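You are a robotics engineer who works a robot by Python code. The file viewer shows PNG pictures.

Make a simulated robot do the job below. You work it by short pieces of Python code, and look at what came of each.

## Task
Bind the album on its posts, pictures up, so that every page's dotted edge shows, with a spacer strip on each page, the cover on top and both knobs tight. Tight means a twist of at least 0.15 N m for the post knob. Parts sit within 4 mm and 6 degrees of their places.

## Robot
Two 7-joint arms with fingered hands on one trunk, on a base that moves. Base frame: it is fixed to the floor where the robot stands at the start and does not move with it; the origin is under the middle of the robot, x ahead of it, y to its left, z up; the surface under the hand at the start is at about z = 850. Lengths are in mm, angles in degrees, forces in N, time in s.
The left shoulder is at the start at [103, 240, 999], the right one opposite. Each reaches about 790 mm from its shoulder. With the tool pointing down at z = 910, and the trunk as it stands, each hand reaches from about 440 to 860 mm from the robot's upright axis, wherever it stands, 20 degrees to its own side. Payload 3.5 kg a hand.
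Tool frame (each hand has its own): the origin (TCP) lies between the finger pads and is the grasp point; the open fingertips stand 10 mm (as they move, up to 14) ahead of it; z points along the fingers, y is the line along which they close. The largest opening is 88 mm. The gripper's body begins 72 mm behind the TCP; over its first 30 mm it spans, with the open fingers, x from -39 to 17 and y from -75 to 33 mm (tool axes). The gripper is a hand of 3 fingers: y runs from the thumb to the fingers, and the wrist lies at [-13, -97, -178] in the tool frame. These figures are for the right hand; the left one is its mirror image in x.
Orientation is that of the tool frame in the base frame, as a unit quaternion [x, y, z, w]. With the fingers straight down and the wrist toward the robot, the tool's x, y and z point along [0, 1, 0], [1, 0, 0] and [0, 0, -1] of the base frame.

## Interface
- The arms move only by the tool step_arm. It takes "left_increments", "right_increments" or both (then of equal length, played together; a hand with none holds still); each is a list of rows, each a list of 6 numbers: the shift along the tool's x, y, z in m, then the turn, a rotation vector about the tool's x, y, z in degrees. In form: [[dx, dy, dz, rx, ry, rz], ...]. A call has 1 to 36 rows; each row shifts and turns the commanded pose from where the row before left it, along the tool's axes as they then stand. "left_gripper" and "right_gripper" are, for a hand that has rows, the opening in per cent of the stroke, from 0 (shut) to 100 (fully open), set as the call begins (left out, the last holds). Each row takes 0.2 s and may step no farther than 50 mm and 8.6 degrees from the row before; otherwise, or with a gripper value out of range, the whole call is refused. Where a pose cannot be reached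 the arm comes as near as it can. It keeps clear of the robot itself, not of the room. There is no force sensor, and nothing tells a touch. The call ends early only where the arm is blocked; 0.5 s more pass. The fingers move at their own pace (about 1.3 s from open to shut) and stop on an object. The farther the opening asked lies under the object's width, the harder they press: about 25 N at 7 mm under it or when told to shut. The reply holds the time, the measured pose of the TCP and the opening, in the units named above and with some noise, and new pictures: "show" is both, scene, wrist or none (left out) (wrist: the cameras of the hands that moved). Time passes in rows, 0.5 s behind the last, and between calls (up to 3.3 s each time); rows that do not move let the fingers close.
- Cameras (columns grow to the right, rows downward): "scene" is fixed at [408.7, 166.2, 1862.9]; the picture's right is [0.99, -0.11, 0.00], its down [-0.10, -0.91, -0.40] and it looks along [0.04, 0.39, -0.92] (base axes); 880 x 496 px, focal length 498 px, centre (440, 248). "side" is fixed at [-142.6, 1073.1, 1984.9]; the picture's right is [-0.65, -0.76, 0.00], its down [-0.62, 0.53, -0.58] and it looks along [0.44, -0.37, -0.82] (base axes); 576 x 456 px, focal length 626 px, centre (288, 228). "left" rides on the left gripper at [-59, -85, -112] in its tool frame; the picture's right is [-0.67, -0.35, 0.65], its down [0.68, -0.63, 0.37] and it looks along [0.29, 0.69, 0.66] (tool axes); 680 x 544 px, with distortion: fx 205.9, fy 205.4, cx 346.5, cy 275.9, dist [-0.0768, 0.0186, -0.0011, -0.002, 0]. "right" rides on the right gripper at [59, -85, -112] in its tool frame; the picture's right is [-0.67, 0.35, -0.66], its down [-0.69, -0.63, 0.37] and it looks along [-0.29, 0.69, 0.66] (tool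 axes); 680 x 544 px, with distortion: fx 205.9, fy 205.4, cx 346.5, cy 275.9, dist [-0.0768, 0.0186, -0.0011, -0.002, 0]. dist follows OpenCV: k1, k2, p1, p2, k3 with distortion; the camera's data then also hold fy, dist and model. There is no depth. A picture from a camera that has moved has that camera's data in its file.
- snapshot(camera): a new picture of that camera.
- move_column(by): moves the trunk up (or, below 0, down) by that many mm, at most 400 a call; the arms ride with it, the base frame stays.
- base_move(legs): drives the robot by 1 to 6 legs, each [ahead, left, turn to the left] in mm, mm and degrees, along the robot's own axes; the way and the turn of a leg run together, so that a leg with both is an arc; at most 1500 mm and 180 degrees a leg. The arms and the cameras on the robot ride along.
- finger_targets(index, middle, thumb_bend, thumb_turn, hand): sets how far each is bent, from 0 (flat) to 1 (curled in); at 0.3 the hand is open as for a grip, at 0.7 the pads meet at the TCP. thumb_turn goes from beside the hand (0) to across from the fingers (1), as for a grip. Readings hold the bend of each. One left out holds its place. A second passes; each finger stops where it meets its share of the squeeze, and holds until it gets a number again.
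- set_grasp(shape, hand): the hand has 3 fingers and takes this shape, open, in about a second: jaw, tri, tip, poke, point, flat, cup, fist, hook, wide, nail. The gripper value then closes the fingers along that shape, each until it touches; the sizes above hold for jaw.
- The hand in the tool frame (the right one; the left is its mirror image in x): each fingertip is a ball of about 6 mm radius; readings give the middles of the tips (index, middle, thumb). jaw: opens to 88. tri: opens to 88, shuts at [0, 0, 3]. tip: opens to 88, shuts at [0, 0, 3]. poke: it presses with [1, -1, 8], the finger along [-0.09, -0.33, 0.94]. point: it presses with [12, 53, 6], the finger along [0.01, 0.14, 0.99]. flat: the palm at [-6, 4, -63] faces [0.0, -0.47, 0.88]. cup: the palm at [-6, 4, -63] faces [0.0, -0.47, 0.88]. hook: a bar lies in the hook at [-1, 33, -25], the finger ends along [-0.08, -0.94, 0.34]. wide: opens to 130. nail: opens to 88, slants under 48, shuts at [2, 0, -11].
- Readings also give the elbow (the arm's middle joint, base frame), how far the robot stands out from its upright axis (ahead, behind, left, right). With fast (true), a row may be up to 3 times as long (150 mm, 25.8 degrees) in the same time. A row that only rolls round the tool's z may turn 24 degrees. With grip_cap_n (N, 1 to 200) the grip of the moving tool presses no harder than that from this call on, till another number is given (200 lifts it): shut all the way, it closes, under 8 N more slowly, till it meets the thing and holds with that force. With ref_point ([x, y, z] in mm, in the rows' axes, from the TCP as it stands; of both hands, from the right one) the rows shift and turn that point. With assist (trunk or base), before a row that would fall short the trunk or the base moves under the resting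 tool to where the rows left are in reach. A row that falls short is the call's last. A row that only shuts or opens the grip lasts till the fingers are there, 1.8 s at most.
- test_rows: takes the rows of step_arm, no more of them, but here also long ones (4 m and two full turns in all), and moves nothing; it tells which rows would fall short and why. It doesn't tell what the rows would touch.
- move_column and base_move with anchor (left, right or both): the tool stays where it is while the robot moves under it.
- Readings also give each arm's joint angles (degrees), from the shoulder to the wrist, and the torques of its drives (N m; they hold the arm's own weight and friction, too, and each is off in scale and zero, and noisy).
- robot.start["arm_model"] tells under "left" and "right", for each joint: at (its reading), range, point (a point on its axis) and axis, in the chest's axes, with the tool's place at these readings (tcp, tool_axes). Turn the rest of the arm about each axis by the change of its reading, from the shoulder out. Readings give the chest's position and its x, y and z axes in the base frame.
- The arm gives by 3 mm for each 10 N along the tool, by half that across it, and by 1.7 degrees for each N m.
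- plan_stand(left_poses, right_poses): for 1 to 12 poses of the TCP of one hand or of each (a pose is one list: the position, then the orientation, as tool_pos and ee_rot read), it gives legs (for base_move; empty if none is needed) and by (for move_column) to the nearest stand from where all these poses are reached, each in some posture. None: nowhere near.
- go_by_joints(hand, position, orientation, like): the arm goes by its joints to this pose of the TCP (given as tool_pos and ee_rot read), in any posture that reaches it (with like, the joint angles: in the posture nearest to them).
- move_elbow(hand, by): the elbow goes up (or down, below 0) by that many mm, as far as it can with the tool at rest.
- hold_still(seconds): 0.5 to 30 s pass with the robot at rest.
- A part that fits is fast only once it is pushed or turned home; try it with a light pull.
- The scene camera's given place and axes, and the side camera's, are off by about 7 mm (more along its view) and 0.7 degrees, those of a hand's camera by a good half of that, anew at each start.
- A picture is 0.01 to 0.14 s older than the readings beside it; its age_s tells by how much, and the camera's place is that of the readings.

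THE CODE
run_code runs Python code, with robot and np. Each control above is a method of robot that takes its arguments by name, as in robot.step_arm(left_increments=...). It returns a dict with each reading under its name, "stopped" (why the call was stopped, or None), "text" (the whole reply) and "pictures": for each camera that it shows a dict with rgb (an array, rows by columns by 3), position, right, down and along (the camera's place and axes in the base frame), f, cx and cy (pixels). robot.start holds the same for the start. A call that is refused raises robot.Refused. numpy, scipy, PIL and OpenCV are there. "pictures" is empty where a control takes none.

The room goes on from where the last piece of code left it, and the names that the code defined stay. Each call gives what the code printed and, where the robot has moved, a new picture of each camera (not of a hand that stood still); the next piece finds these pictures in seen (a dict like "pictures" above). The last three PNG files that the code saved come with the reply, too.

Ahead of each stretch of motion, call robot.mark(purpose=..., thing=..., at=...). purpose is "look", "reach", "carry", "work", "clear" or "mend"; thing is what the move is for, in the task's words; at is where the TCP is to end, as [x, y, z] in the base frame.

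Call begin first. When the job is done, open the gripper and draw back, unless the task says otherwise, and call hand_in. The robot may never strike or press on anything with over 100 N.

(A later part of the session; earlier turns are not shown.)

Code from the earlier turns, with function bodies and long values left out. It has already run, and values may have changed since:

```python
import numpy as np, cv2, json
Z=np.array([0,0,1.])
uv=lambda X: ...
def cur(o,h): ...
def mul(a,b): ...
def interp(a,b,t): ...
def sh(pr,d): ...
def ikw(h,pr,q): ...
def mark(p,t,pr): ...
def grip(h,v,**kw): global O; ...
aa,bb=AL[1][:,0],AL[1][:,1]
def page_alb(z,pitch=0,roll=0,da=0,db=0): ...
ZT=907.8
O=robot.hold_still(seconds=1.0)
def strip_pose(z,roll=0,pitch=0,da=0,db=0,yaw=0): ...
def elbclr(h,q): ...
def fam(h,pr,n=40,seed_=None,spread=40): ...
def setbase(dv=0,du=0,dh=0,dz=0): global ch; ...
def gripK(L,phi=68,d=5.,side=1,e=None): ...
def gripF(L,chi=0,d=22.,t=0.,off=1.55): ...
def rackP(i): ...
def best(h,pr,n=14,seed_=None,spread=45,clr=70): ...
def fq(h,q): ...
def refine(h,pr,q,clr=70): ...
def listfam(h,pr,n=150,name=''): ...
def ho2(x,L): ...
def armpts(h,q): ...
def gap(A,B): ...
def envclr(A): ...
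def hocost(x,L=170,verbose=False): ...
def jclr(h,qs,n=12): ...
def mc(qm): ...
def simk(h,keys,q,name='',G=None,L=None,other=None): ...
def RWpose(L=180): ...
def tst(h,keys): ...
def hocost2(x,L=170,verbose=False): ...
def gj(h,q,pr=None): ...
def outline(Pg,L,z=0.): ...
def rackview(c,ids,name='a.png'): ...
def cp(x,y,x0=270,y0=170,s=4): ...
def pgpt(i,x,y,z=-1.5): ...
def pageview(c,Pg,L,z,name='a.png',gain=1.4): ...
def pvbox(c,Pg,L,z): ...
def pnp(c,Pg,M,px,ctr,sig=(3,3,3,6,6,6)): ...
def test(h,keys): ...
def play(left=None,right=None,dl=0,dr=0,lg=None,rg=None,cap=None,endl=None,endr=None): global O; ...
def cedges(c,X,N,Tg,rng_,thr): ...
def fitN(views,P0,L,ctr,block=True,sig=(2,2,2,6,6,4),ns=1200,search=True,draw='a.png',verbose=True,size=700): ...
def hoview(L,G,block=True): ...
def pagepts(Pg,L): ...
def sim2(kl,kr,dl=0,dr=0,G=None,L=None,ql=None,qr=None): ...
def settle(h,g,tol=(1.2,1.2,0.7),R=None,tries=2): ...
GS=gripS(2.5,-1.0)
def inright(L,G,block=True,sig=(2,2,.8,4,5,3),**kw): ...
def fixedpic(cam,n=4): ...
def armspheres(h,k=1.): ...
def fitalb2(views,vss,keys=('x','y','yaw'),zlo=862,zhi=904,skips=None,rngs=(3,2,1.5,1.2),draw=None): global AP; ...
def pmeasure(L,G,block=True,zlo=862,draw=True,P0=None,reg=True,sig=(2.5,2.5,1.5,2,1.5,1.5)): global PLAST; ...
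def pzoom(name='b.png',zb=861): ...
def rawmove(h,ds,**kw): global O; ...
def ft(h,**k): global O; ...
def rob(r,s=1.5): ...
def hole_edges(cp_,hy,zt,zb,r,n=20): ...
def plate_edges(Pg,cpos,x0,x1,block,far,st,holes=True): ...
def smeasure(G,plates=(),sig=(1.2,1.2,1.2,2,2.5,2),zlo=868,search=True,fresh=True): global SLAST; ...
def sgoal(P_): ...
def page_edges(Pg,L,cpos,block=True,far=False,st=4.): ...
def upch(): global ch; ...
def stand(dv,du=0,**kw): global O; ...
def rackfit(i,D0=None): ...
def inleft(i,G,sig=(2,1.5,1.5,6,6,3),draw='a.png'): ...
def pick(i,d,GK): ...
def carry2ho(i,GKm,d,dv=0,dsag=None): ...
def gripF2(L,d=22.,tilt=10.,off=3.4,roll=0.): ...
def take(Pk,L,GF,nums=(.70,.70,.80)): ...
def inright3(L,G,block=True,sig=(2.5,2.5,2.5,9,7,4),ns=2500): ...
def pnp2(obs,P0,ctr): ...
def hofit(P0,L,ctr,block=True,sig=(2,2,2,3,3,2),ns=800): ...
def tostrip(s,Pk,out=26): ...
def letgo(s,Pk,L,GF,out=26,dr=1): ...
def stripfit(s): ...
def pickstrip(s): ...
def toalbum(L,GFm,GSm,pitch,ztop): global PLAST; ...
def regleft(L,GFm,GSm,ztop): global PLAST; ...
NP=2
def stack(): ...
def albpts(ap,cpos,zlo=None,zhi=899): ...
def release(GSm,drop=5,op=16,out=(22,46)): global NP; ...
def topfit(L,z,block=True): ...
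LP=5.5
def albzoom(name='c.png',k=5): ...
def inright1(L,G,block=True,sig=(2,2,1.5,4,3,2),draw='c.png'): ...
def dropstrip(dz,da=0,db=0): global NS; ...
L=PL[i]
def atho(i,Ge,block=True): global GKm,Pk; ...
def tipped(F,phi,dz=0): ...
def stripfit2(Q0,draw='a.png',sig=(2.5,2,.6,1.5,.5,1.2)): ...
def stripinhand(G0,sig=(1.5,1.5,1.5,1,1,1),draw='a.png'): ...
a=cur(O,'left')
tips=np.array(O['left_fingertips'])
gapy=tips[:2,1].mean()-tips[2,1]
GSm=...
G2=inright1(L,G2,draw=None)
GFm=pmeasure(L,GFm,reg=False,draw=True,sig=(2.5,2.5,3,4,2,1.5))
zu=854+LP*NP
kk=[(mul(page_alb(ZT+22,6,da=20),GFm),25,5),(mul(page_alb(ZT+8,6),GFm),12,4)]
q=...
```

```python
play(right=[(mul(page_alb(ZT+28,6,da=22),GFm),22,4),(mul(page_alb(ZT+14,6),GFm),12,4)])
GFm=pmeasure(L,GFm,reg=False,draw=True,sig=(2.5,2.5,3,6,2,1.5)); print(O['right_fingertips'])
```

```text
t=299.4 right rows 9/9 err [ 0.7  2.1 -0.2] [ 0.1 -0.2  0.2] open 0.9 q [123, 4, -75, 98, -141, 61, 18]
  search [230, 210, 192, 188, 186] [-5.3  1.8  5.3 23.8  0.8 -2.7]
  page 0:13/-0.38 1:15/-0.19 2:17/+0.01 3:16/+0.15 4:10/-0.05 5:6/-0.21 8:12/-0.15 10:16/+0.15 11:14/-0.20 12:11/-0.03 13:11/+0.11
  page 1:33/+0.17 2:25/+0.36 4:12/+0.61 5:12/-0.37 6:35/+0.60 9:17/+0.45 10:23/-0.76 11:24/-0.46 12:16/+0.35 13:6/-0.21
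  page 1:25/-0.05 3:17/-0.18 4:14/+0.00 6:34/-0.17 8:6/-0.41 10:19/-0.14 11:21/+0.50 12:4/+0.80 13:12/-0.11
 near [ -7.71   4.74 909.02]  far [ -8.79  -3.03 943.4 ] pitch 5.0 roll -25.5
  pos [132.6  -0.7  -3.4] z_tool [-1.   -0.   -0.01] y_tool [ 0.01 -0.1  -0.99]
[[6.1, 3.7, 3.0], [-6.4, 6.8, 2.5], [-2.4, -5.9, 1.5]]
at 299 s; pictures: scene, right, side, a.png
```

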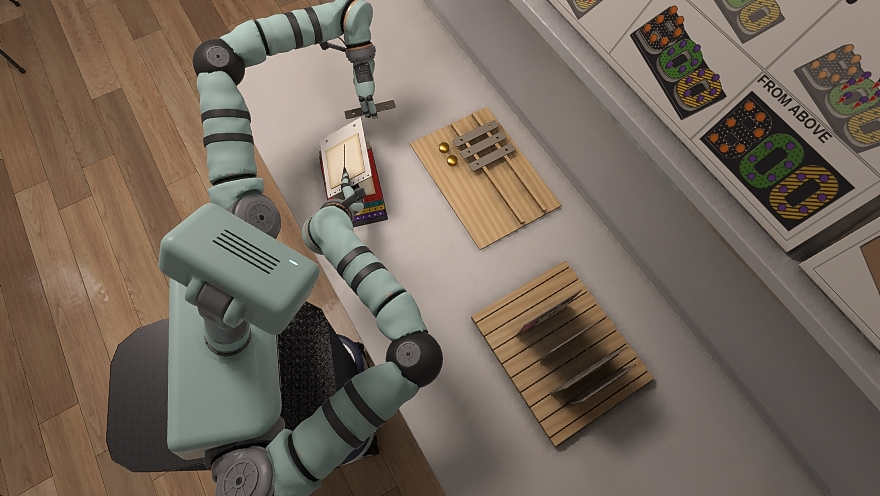

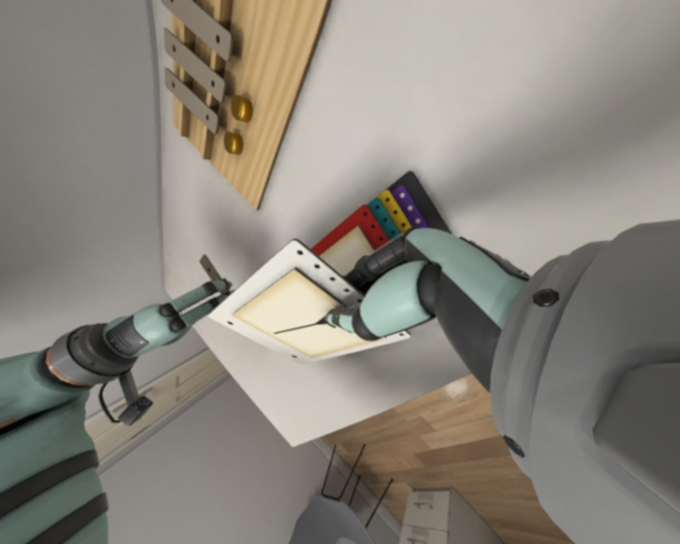

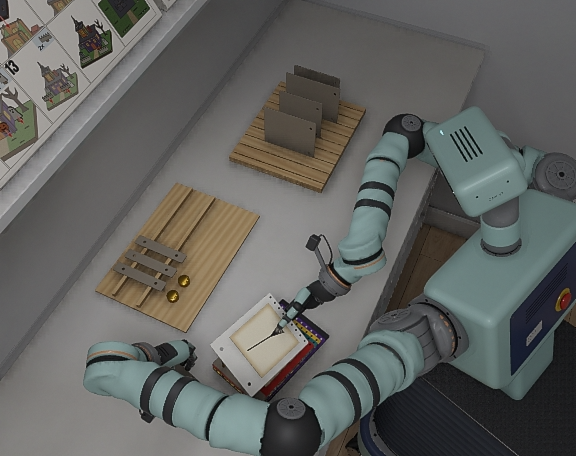

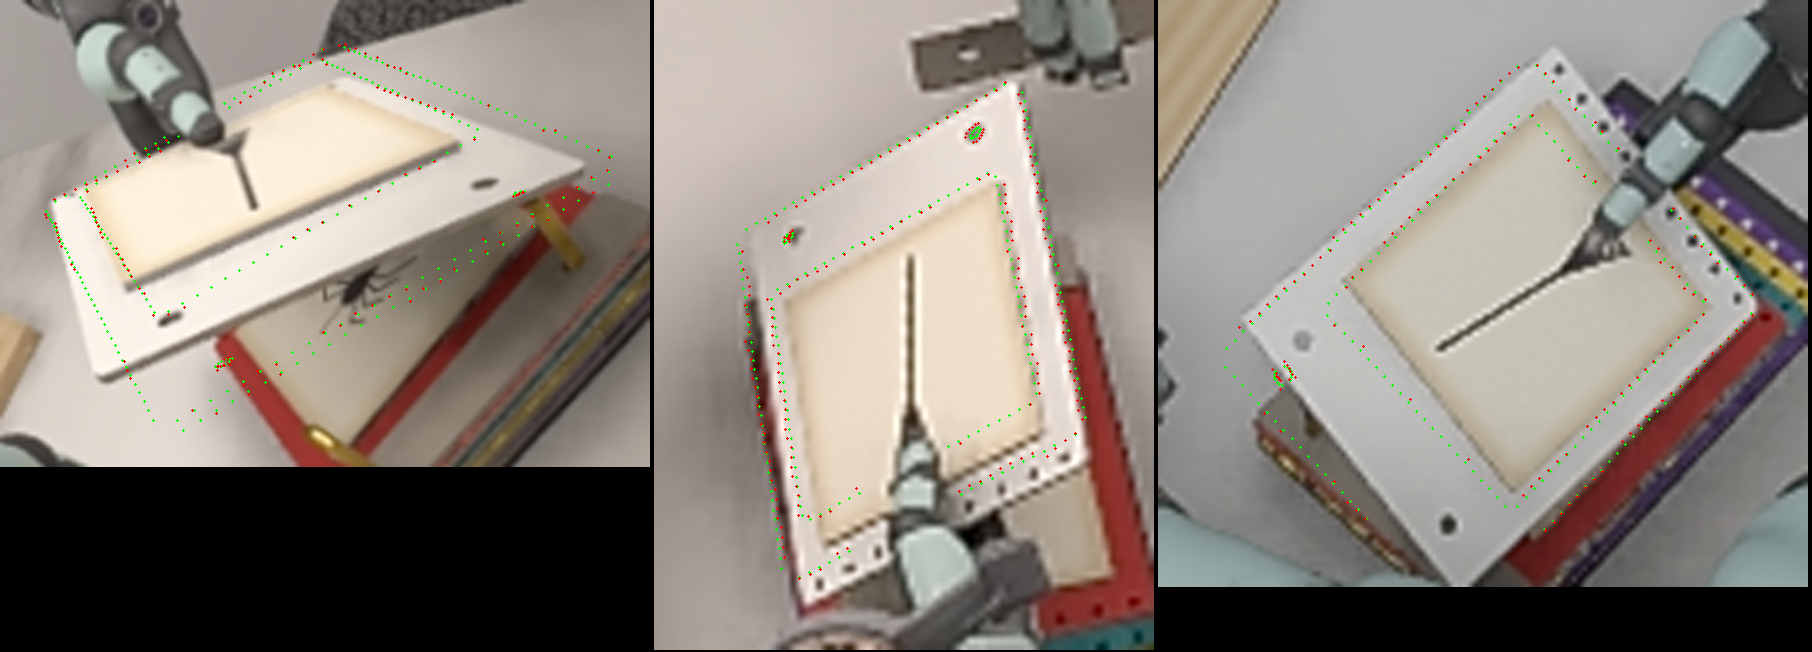

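```python
tp=cur(O,'right'); Gn=inright1(L,G2,sig=(2,2,1.5,7,3,3)); 
GFm=pmeasure(L,Gn,reg=False,draw=True,sig=(2.5,2.5,2.5,3,2,1.5)); print(O['right_fingertips'],O['right_bend']); print(O['text'])
```

```text
search [100, 99, 99, 99, 99] [ 1.3  0.2 -2.8  8.4  3.7 -2.6]
  page 0:36/-0.17 1:9/+0.16 2:25/+0.06 3:5/-0.15 6:33/+0.67 9:12/+0.13 10:23/-0.14 11:5/-0.62 12:4/-0.41 13:9/-0.84
 in right pos [125.9   2.5   3.4] z_tool [-1.   -0.05 -0.01] y_tool [ 0.01 -0.17 -0.98] [[122.7, 7.7, -1.3], [123.8, -5.1, -2.2], [124.4, 1.0, 9.6]]
  search [366, 366, 343, 343, 311] [ 1.6  3.   9.4 -0.8  4.6 -0.6]
  page 0:28/-0.51 1:36/+0.06 2:28/-0.29 3:3/+0.10 8:28/+0.34 10:24/-0.33 11:23/+0.23 12:23/-0.44 13:19/-0.32
  page 1:35/-0.05 2:27/-0.20 4:13/+0.43 5:12/-0.58 6:36/+0.02 9:5/+0.48 10:24/-0.08 11:24/+0.05 12:23/-0.21 13:12/-0.53
  page 1:29/-0.22 3:19/+0.27 4:16/+0.20 5:10/+0.13 6:36/+0.35 8:21/+0.45 10:24/-0.29 11:24/-0.03 12:23/-0.70 13:15/+0.53
 near [ -2.29   8.45 912.76]  far [  0.84  -3.1  954.06] pitch -1.1 roll -31.1
  pos [124.8   0.9   2. ] z_tool [-0.99 -0.06 -0.09] y_tool [ 0.1  -0.19 -0.98]
[[6.1, 3.7, 3.0], [-6.4, 6.8, 2.5], [-2.4, -5.9, 1.5]] [0.71, 0.69, 0.69, 1.0]
t: 299.4
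left_tool_pos: [325.8, 931.7, 917.5]
left_ee_rot: [0.998, 0.056, 0.028, 0.005]
left_opening: 18.3
left_shape: jaw
left_bend: [0.62, 0.63, 0.61, 1.0]
left_fingertips: [[-4.1, 14.4, 2.9], [9.3, 13.8, 3.1], [0.1, -16.6, 2.4]]
left_joint angles: [61.4, 121.2, -59.2, 82.1, -60.6, 110.2, 34.0]
left_joint torques: [3.89, 10.67, 5.36, -2.0, 0.28, 0.23, 0.06]
left_elbow: [61.7, 892.3, 1127.5]
right_tool_pos: [271.6, 740.3, 934.7]
right_ee_rot: [0.72, 0.167, 0.081, -0.669]
right_opening: 0.9
right_shape: jaw
right_bend: [0.71, 0.69, 0.69, 1.0]
right_fingertips: [[6.1, 3.7, 3.0], [-6.4, 6.8, 2.5], [-2.4, -5.9, 1.5]]
right_joint angles: [122.9, 4.3, -75.1, 98.0, -141.0, 61.0, 18.0]
right_joint torques: [14.16, 7.87, 3.55, 0.5, -0.39, -0.28, 0.05]
right_elbow: [378.8, 312.2, 1062.6]
right joints allow a turn about the tool's z of: [160.0, 0.0]
trunk travel left (down, up): [-99.0, 356.0]
robot x, y, heading: [-25.8, 375.6, 5.3]
stands out: [470.0, 241.0, 684.0, 309.0]
chest position: [45.4, 379.8, 1006.8]
chest axes: [[0.941, 0.0806, -0.3286], [-0.0863, 0.9963, -0.0027], [0.3272, 0.0309, 0.9445]]
at 299 s; pictures: c.png, a.png
```

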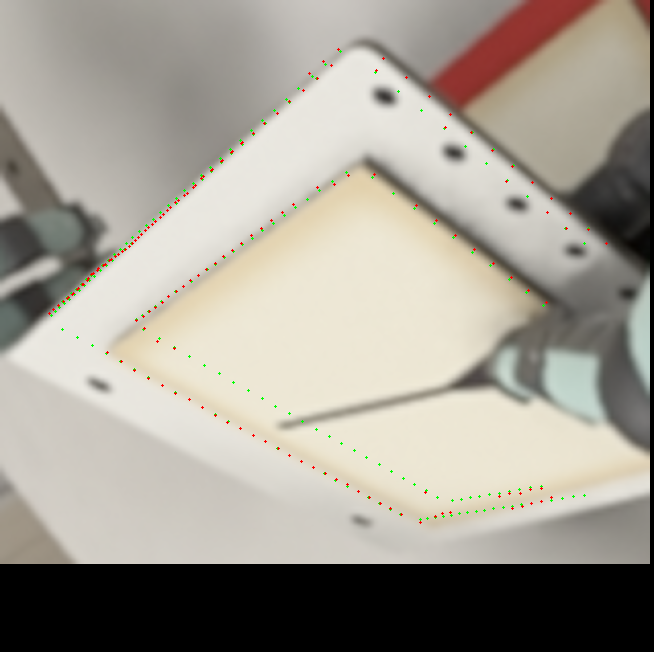

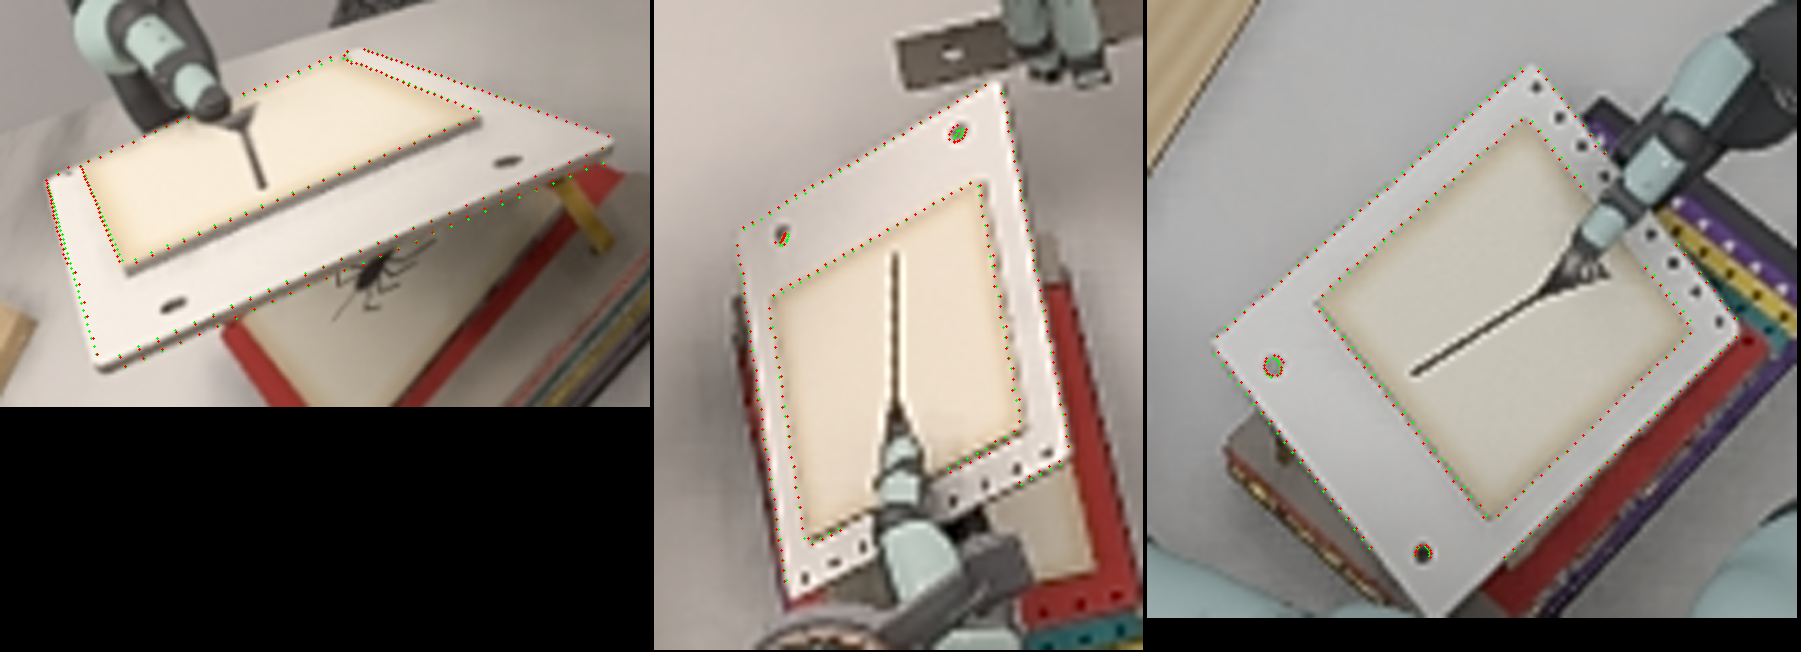

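```python
g=mul(page_alb(ZT+13,6),G2); mark('mend','page',g)
a=cur(O,'right'); kk=[(sh(interp(a,g,.5),3*Z),12,4),(g,12,4)]
if test('right',kk):
    play(right=kk,cap=14); print(O['right_fingertips'],O['right_bend'])
    Gn=inright1(L,G2,sig=(2,2,1.5,8,4,3))
    GFm=pmeasure(L,Gn,reg=False,draw=True,sig=(2.5,2.5,2.5,4,3,2))
```

```text
right every row is in reach
t=301.3 right rows 7/7 err [1.9 0.  0.2] [-0.1  0.3  0.1] open 0.9 q [114, 5, -68, 94, -124, 56, 12]
[[6.4, 5.3, 3.9], [-8.3, 5.3, 3.2], [0.3, -8.3, 1.8]] [0.7, 0.71, 0.69, 1.0]
  search [119, 119, 119, 119, 119] [ 0.1  0.1  0.3 -2.2  0.8  0.2]
  page 0:36/+0.07 1:33/+0.04 2:27/-0.01 3:14/-0.09 9:5/+0.58 10:24/-0.54 11:20/+0.13 12:23/-0.17 13:10/+0.67
 in right pos [125.6   2.5   0.1] z_tool [-1.   -0.01  0.04] y_tool [-0.04  0.02 -1.  ] [[121.5, 8.9, -5.0], [122.2, -5.8, -5.2], [124.1, 2.6, 8.4]]
  search [497, 496, 496, 495, 493] [ 0.3  1.5  0.2 -0.4 -0.7  0. ]
  page 0:36/-0.08 1:36/-0.08 2:28/-0.27 3:23/-0.02 4:8/-0.09 5:10/+0.24 8:22/+0.32 10:24/+0.06 11:24/+0.24 12:23/-0.38 13:19/+0.18
  page 0:36/-0.16 1:36/+0.04 2:28/+0.01 4:14/+0.23 5:11/-0.13 9:20/+0.61 10:24/-0.09 11:24/+0.14 12:23/-0.06 13:16/+0.27
  page 0:36/+0.41 3:22/+0.12 4:16/+0.24 5:16/+0.07 7:31/+0.24 8:21/+0.35 10:24/+0.40 11:24/-0.80 12:23/-0.44 13:17/+0.48
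 near [  0.5    3.28 924.36]  far [  1.     3.24 921.62] pitch 5.5 roll 2.0
  pos [125.2   0.8  -0.2] z_tool [-1.   -0.    0.04] y_tool [-0.04  0.02 -1.  ]
at 301 s; pictures: scene, right, side, c.png, a.png
```

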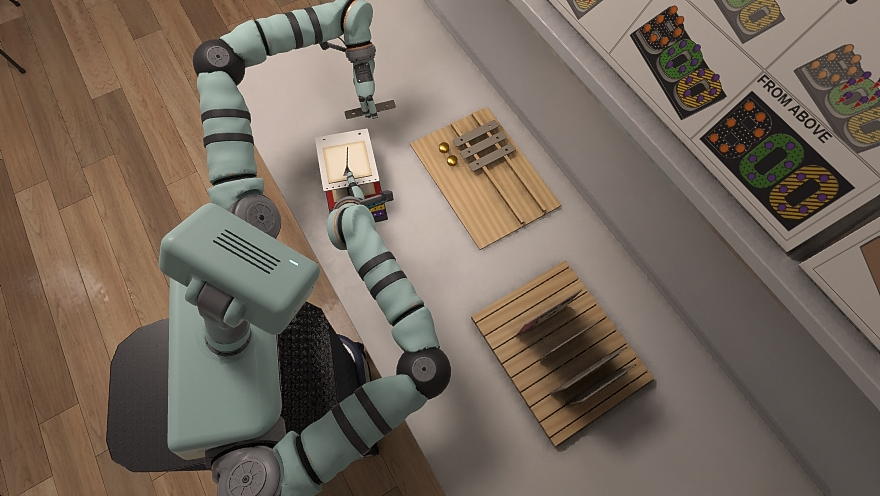

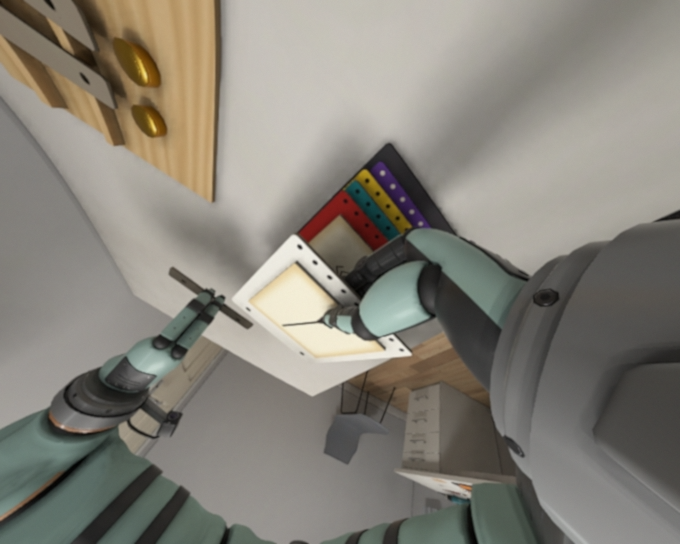

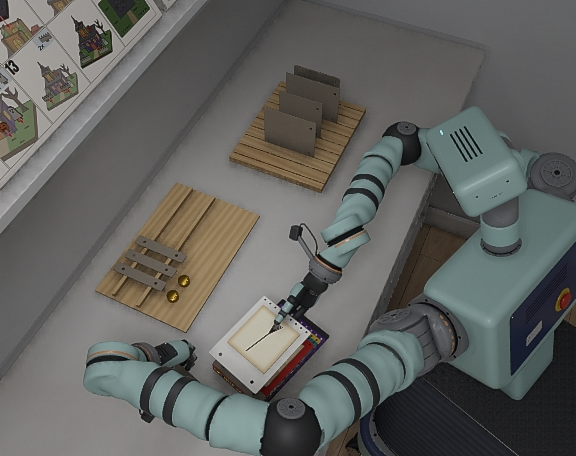

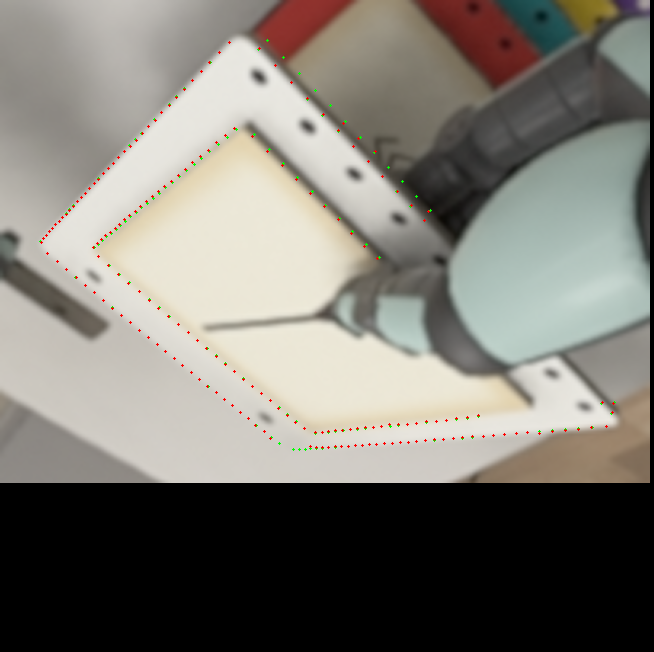

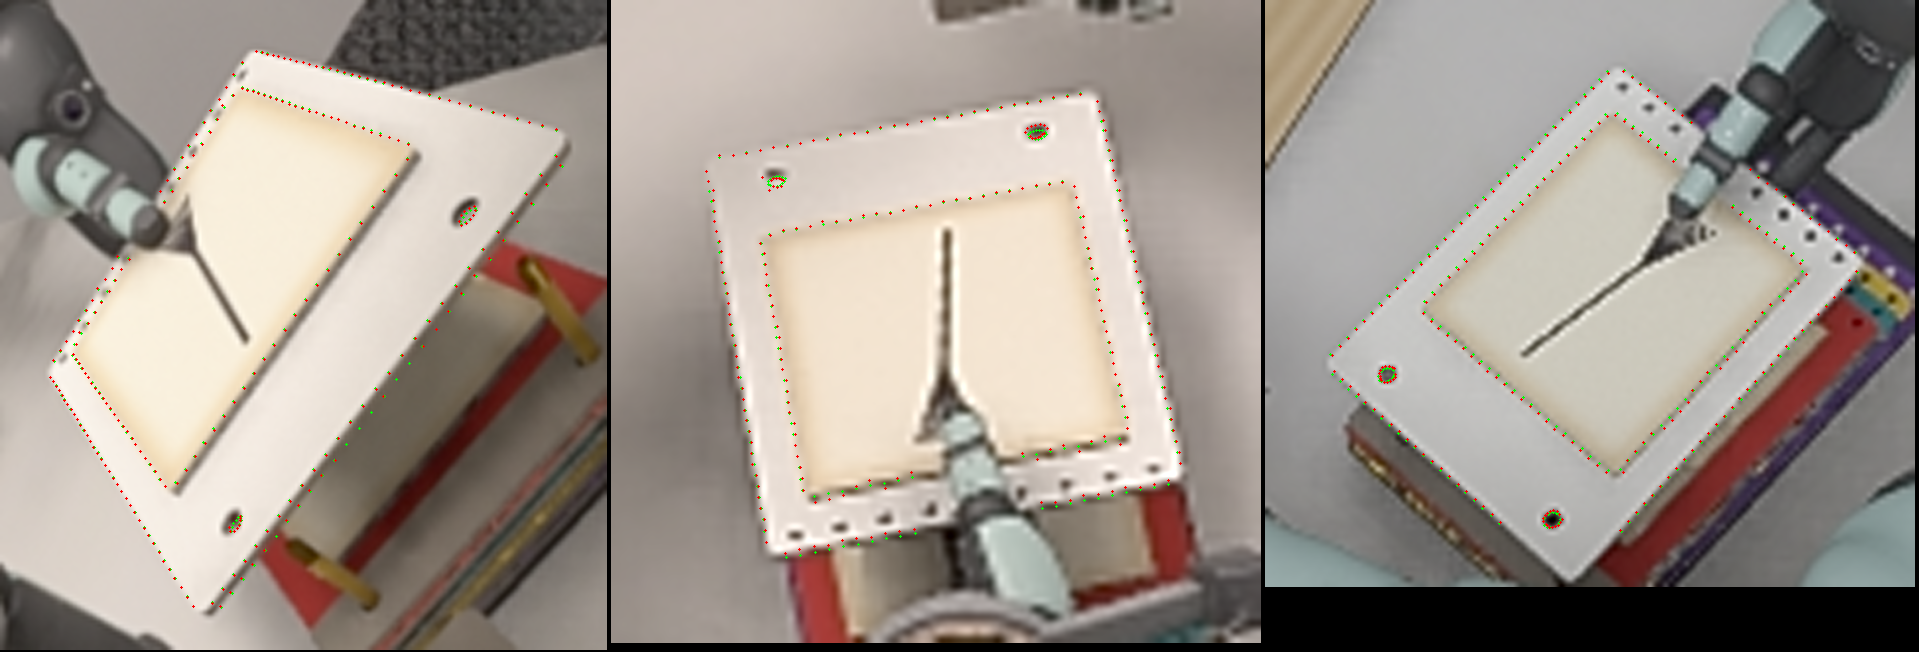

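```python
_=regleft(L,GFm,GSm,854+LP*NP)
GFm=pmeasure(L,GFm,reg=False,draw=False)
play(right=[(mul(page_alb(ZT+3,6.5),GFm),6,2)]); print(O['right_fingertips'])
GFm=pmeasure(L,GFm,reg=False,draw=True); pzoom(zb=878)
```

```text
alb 0:25/-0.03 4:14/-0.08 5:14/-0.17 6:14/+0.12 7:14/+0.10 8:2/-0.77 cam [ 0.74  0.33  0.34 -0.02  0.01  0.01]
  alb 2:8/+0.12 3:4/-0.21 cam [ 0.01 -0.01  0.    0.    0.    0.  ]
  alb 1:45/+0.01 2:1/+0.23 3:10/+0.01 cam [ 0.01  0.01 -0.   -0.    0.   -0.  ]
  album shift [0.23 0.02] yaw -0.04
  search [498, 498, 498, 498, 497] [-0.1  0.1  0.7 -0.5 -0.4 -0.1]
  page 0:36/-0.04 1:36/-0.07 2:28/-0.22 3:23/-0.00 4:8/-0.15 5:10/+0.23 8:23/+0.38 10:24/+0.09 11:24/+0.24 12:23/-0.36 13:19/+0.19
  page 0:36/-0.23 1:36/+0.12 2:28/+0.10 4:14/+0.26 5:14/-0.25 9:20/+0.54 10:24/-0.14 11:24/+0.20 12:23/+0.05 13:16/+0.26
  page 0:36/+0.41 3:22/+0.16 4:14/+0.24 5:16/+0.05 7:32/+0.23 8:21/+0.31 10:24/+0.43 11:24/-0.32 12:23/-0.48 13:17/+0.52
 near [  0.26   3.18 924.73]  far [  0.72   3.13 921.94] pitch 5.4 roll 2.0
  pos [125.2   0.9  -0.5] z_tool [-1.   -0.    0.04] y_tool [-0.04  0.02 -1.  ]
t=302.5 right rows 4/4 err [-1.8 -0.8  0.6] [-0.1  0.  -0.1] open 0.8 q [114, 4, -70, 94, -126, 56, 12]
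[[6.4, 5.3, 3.9], [-8.3, 5.3, 3.2], [0.3, -8.3, 1.8]]
  search [462, 462, 462, 462, 462] [-1.9  0.6 -0.7 -0.3  0.   0.2]
  page 0:36/-0.09 1:36/-0.02 2:28/-0.13 3:23/-0.11 4:6/-0.25 5:9/-0.16 8:8/+0.54 10:24/-0.01 11:24/+0.24 12:23/-0.26 13:19/+0.24
  page 0:36/-0.19 1:36/+0.07 2:28/+0.08 4:14/+0.22 5:9/-0.04 9:19/+0.49 10:24/-0.17 11:24/+0.15 12:23/+0.02 13:16/-0.69
  page 0:36/+0.37 3:22/+0.13 4:16/+0.42 7:29/+0.06 8:18/+0.25 10:24/+0.38 11:24/-0.79 12:23/-0.45 13:16/+0.54
 near [  0.28  -0.76 910.03]  far [  0.07  -0.78 908.45] pitch 6.8 roll 1.1
  pos [126.6  -0.4   0.8] z_tool [-1.    0.    0.04] y_tool [-0.04  0.04 -1.  ]
at 302 s; pictures: scene, right, side, a.png, b.png
```

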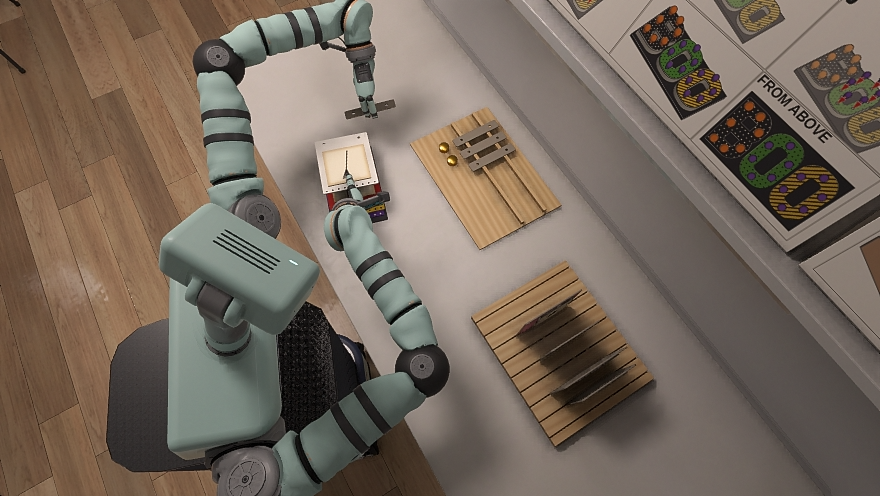

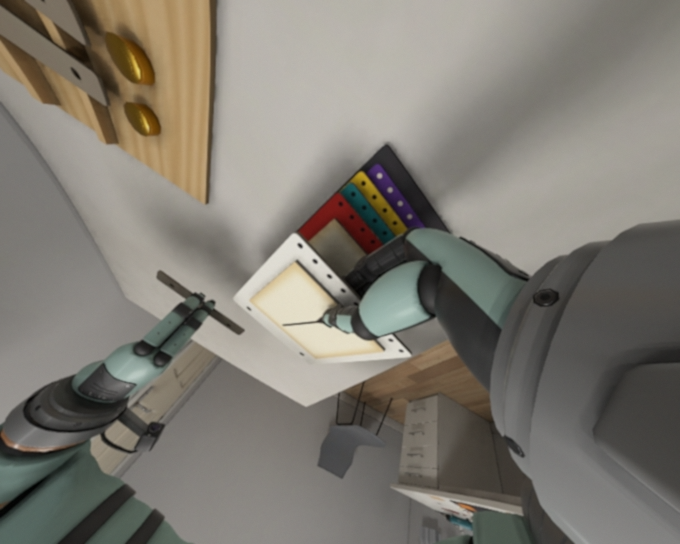

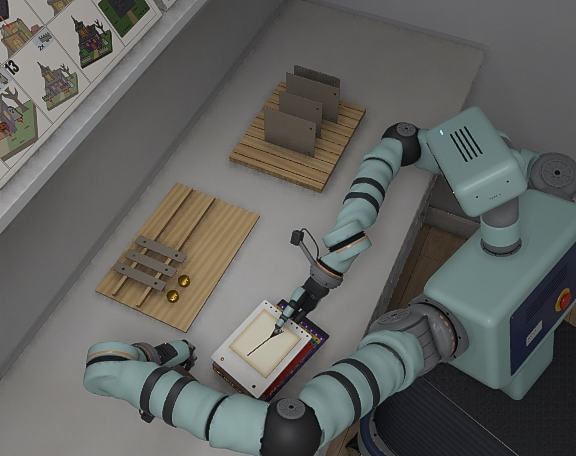

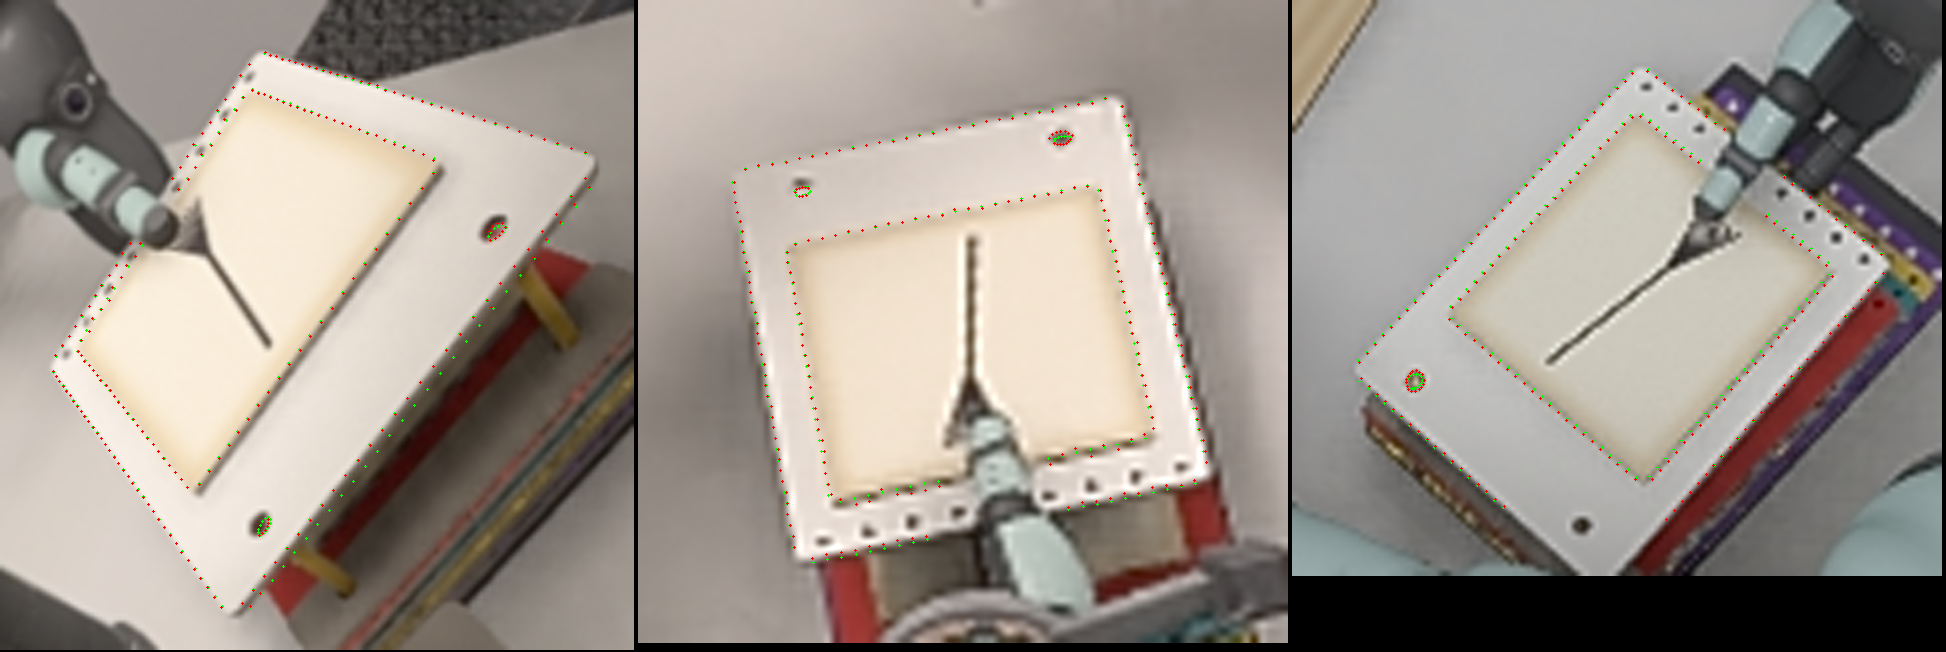

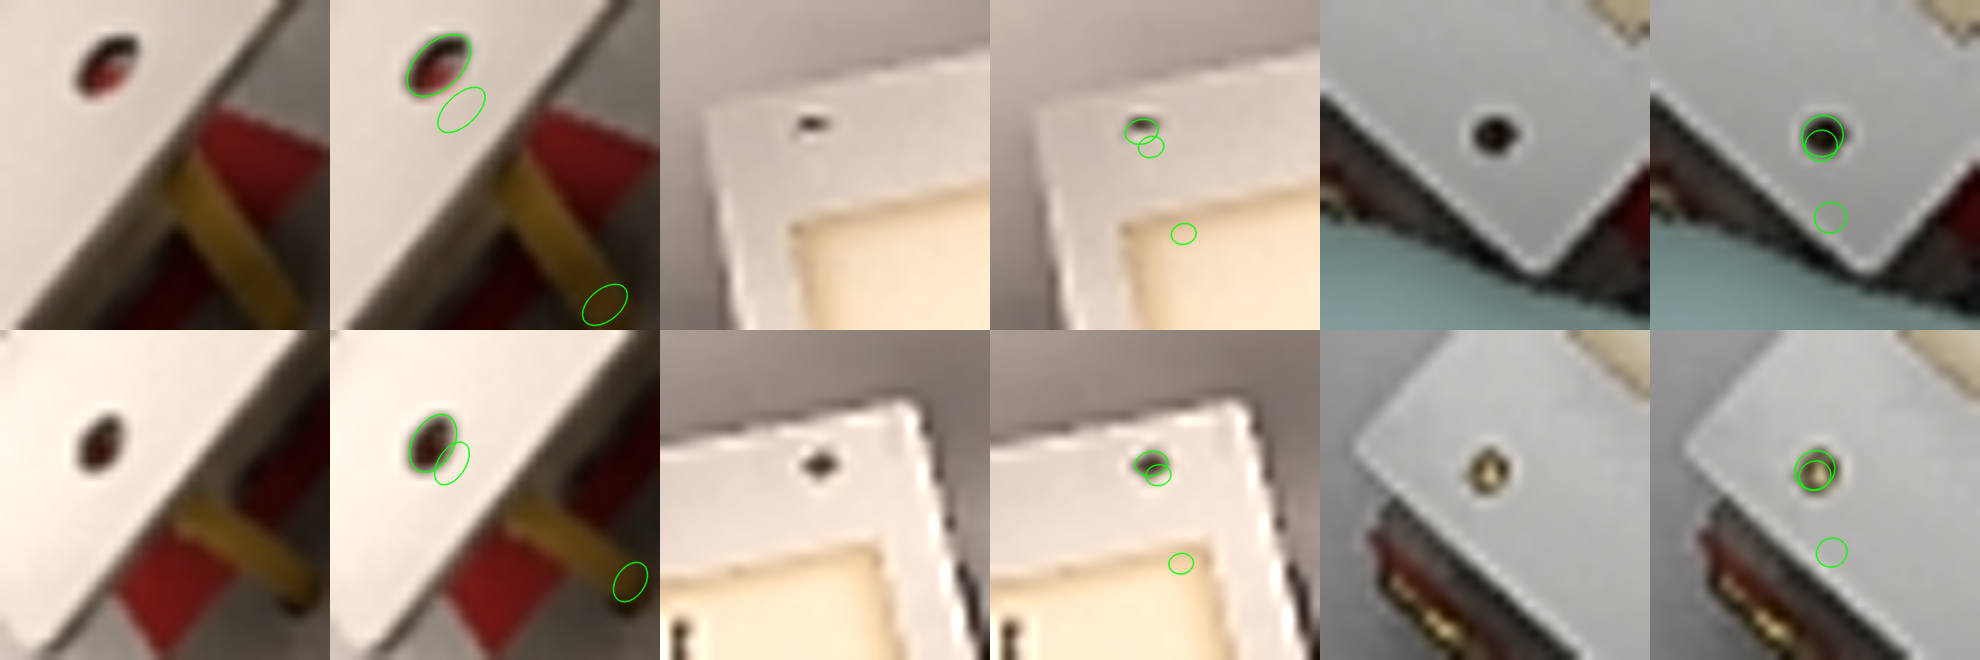

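```python
rawmove('right',[-.15*aa+.7*bb-.5*Z,-2*Z,-3*Z,-4*Z]); print(O['right_fingertips'])
GFm=pmeasure(L,GFm,reg=False,draw=False); pzoom(zb=878)
```

```text
t=303.6 None moved [ -1.4   1.6 -10.4]
[[6.4, 5.3, 3.9], [-8.3, 5.3, 3.2], [0.3, -8.3, 1.8]]
  search [466, 466, 465, 465, 465] [ 1.3 -1.2  1.   0.  -0.3 -0.1]
  page 0:36/-0.05 1:36/+0.05 2:28/-0.02 3:24/+0.02 4:10/-0.05 5:10/+0.03 8:10/+0.39 10:24/+0.00 11:24/+0.26 12:23/-0.18 13:18/+0.28
  page 0:36/-0.12 1:36/+0.06 2:27/+0.14 4:13/+0.16 5:13/-0.18 9:19/+0.38 10:24/-0.16 11:24/+0.17 12:23/+0.06 13:17/+0.23
  page 0:36/+0.34 3:22/+0.12 4:16/-0.04 7:28/+0.06 8:16/+0.30 10:24/+0.32 11:24/-0.80 12:23/-0.33 13:17/+0.44
 near [  0.09  -0.39 901.25]  far [ -0.14  -0.41 899.37] pitch 6.8 roll 1.3
  pos [125.3   0.8  -0.4] z_tool [-1.    0.    0.04] y_tool [-0.04  0.04 -1.  ]
at 304 s; pictures: scene, right, side, b.png
```

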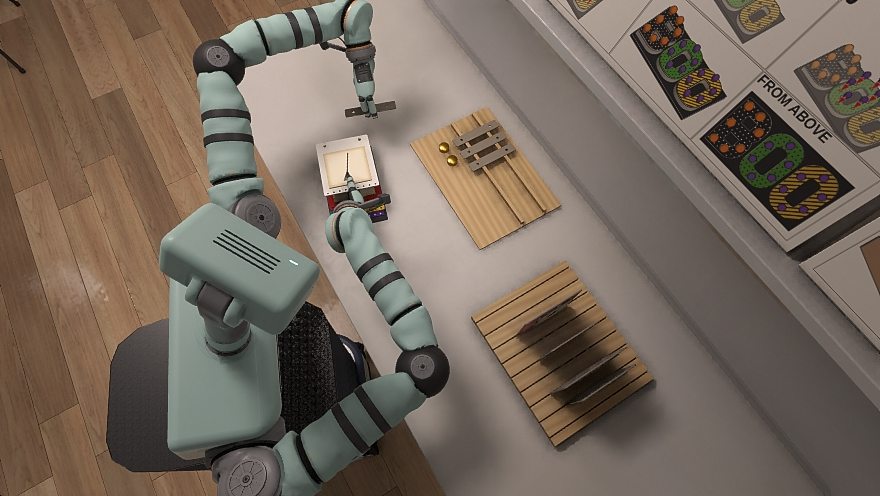

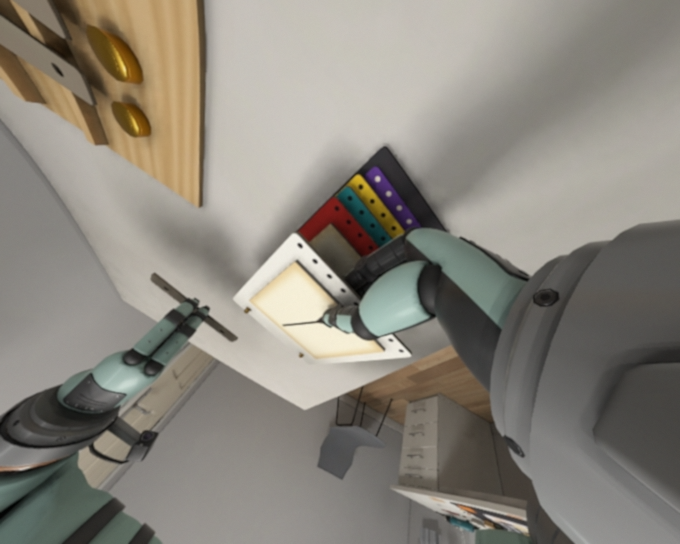

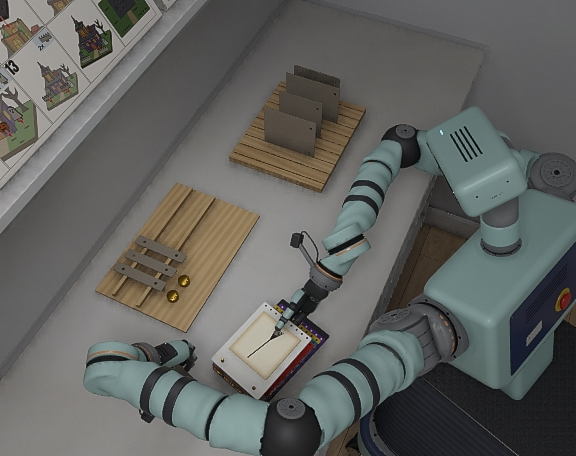

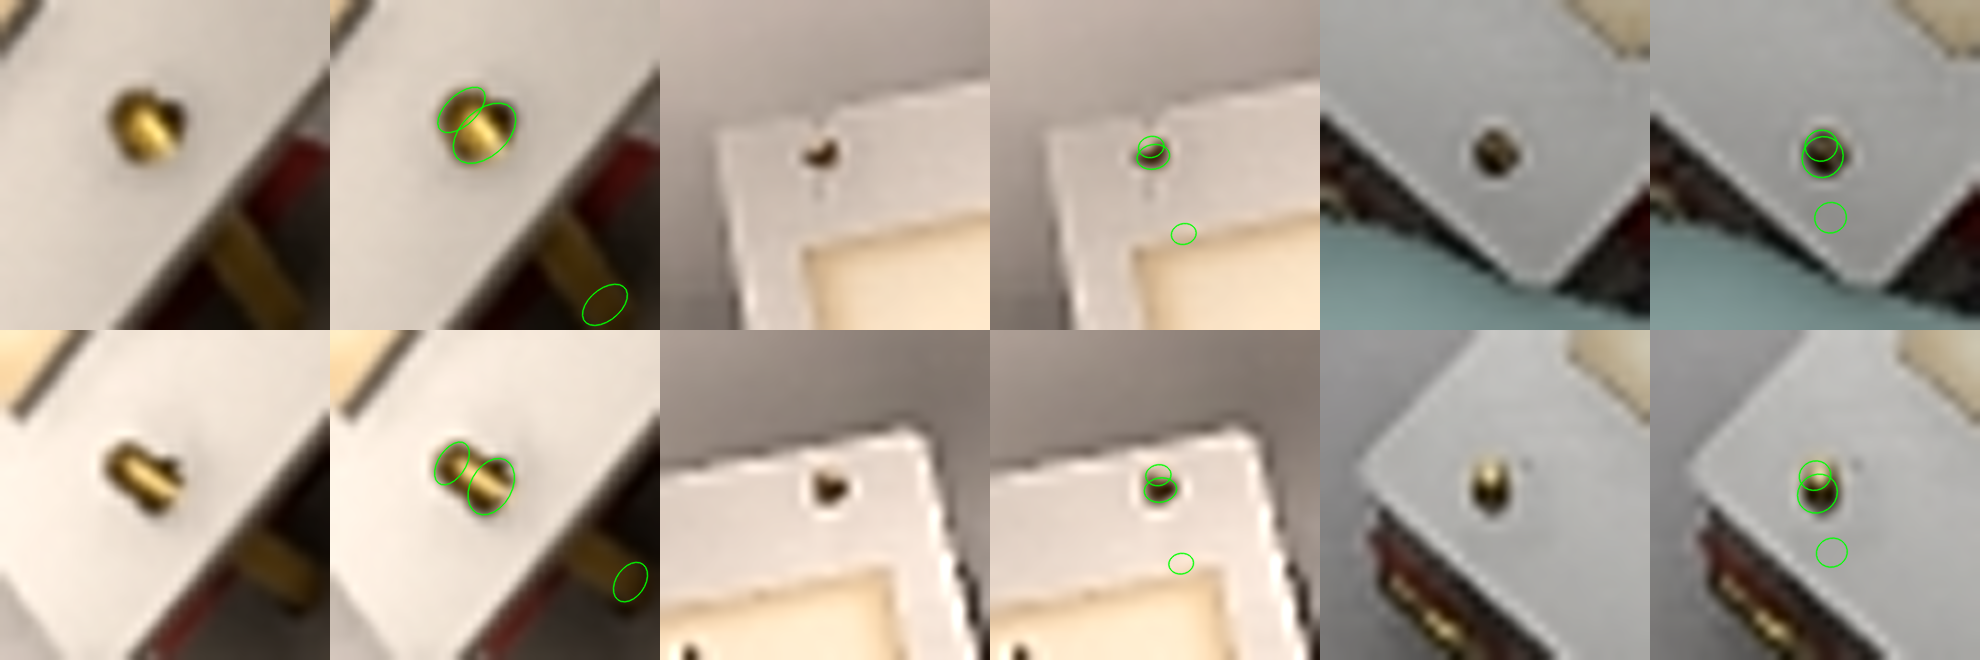

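```python
zu=854+LP*NP
kk=[(mul(page_alb(889,9.5,db=-.1),GFm),6,2),(mul(page_alb(zu+3.5,13.5,db=-.1),GFm),6,2)]; print(uv(kk[-1][0][0]))
if test('right',kk):
    play(right=kk); print(O['right_fingertips'])
    GFm=pmeasure(L,GFm,reg=False,draw=True,sig=(2,2,2.5,3,2,1.5))
```

```text
[562.25 557.13 907.  ]
right every row is in reach
t=305.1 right rows 5/5 err [ 0.4  0.3 -0.1] [-0.1  0.1 -0.1] open 1.2 q [118, 2, -72, 90, -122, 61, 9]
[[4.2, 5.3, 2.6], [-8.4, 3.9, 3.0], [1.5, -7.7, 2.0]]
  search [453, 453, 453, 452, 451] [ 1.5 -1.1  1.4 -3.6  0.2  0.3]
  page 0:36/-0.18 1:36/-0.13 2:28/-0.09 3:23/-0.17 4:11/-0.33 5:11/-0.21 8:14/-0.39 10:24/-0.10 11:24/-0.04 12:23/+0.05 13:19/+0.20
  page 0:32/-0.09 1:36/-0.02 2:27/-0.08 4:12/-0.45 5:11/-0.13 9:6/+0.68 10:24/-0.08 11:24/+0.12 12:23/-0.23 13:16/+0.23
  page 0:36/+0.27 2:13/-0.01 3:21/+0.03 4:16/+0.10 7:27/+0.16 10:24/+0.20 11:24/-0.77 12:23/-0.25 13:18/+0.53
 near [  0.37  -0.86 882.34]  far [  1.05  -0.97 878.2 ] pitch 13.0 roll 3.0
  pos [124.    1.5  -0. ] z_tool [-1.    0.01  0.04] y_tool [-0.03  0.1  -0.99]
at 305 s; pictures: scene, right, side, a.png
```

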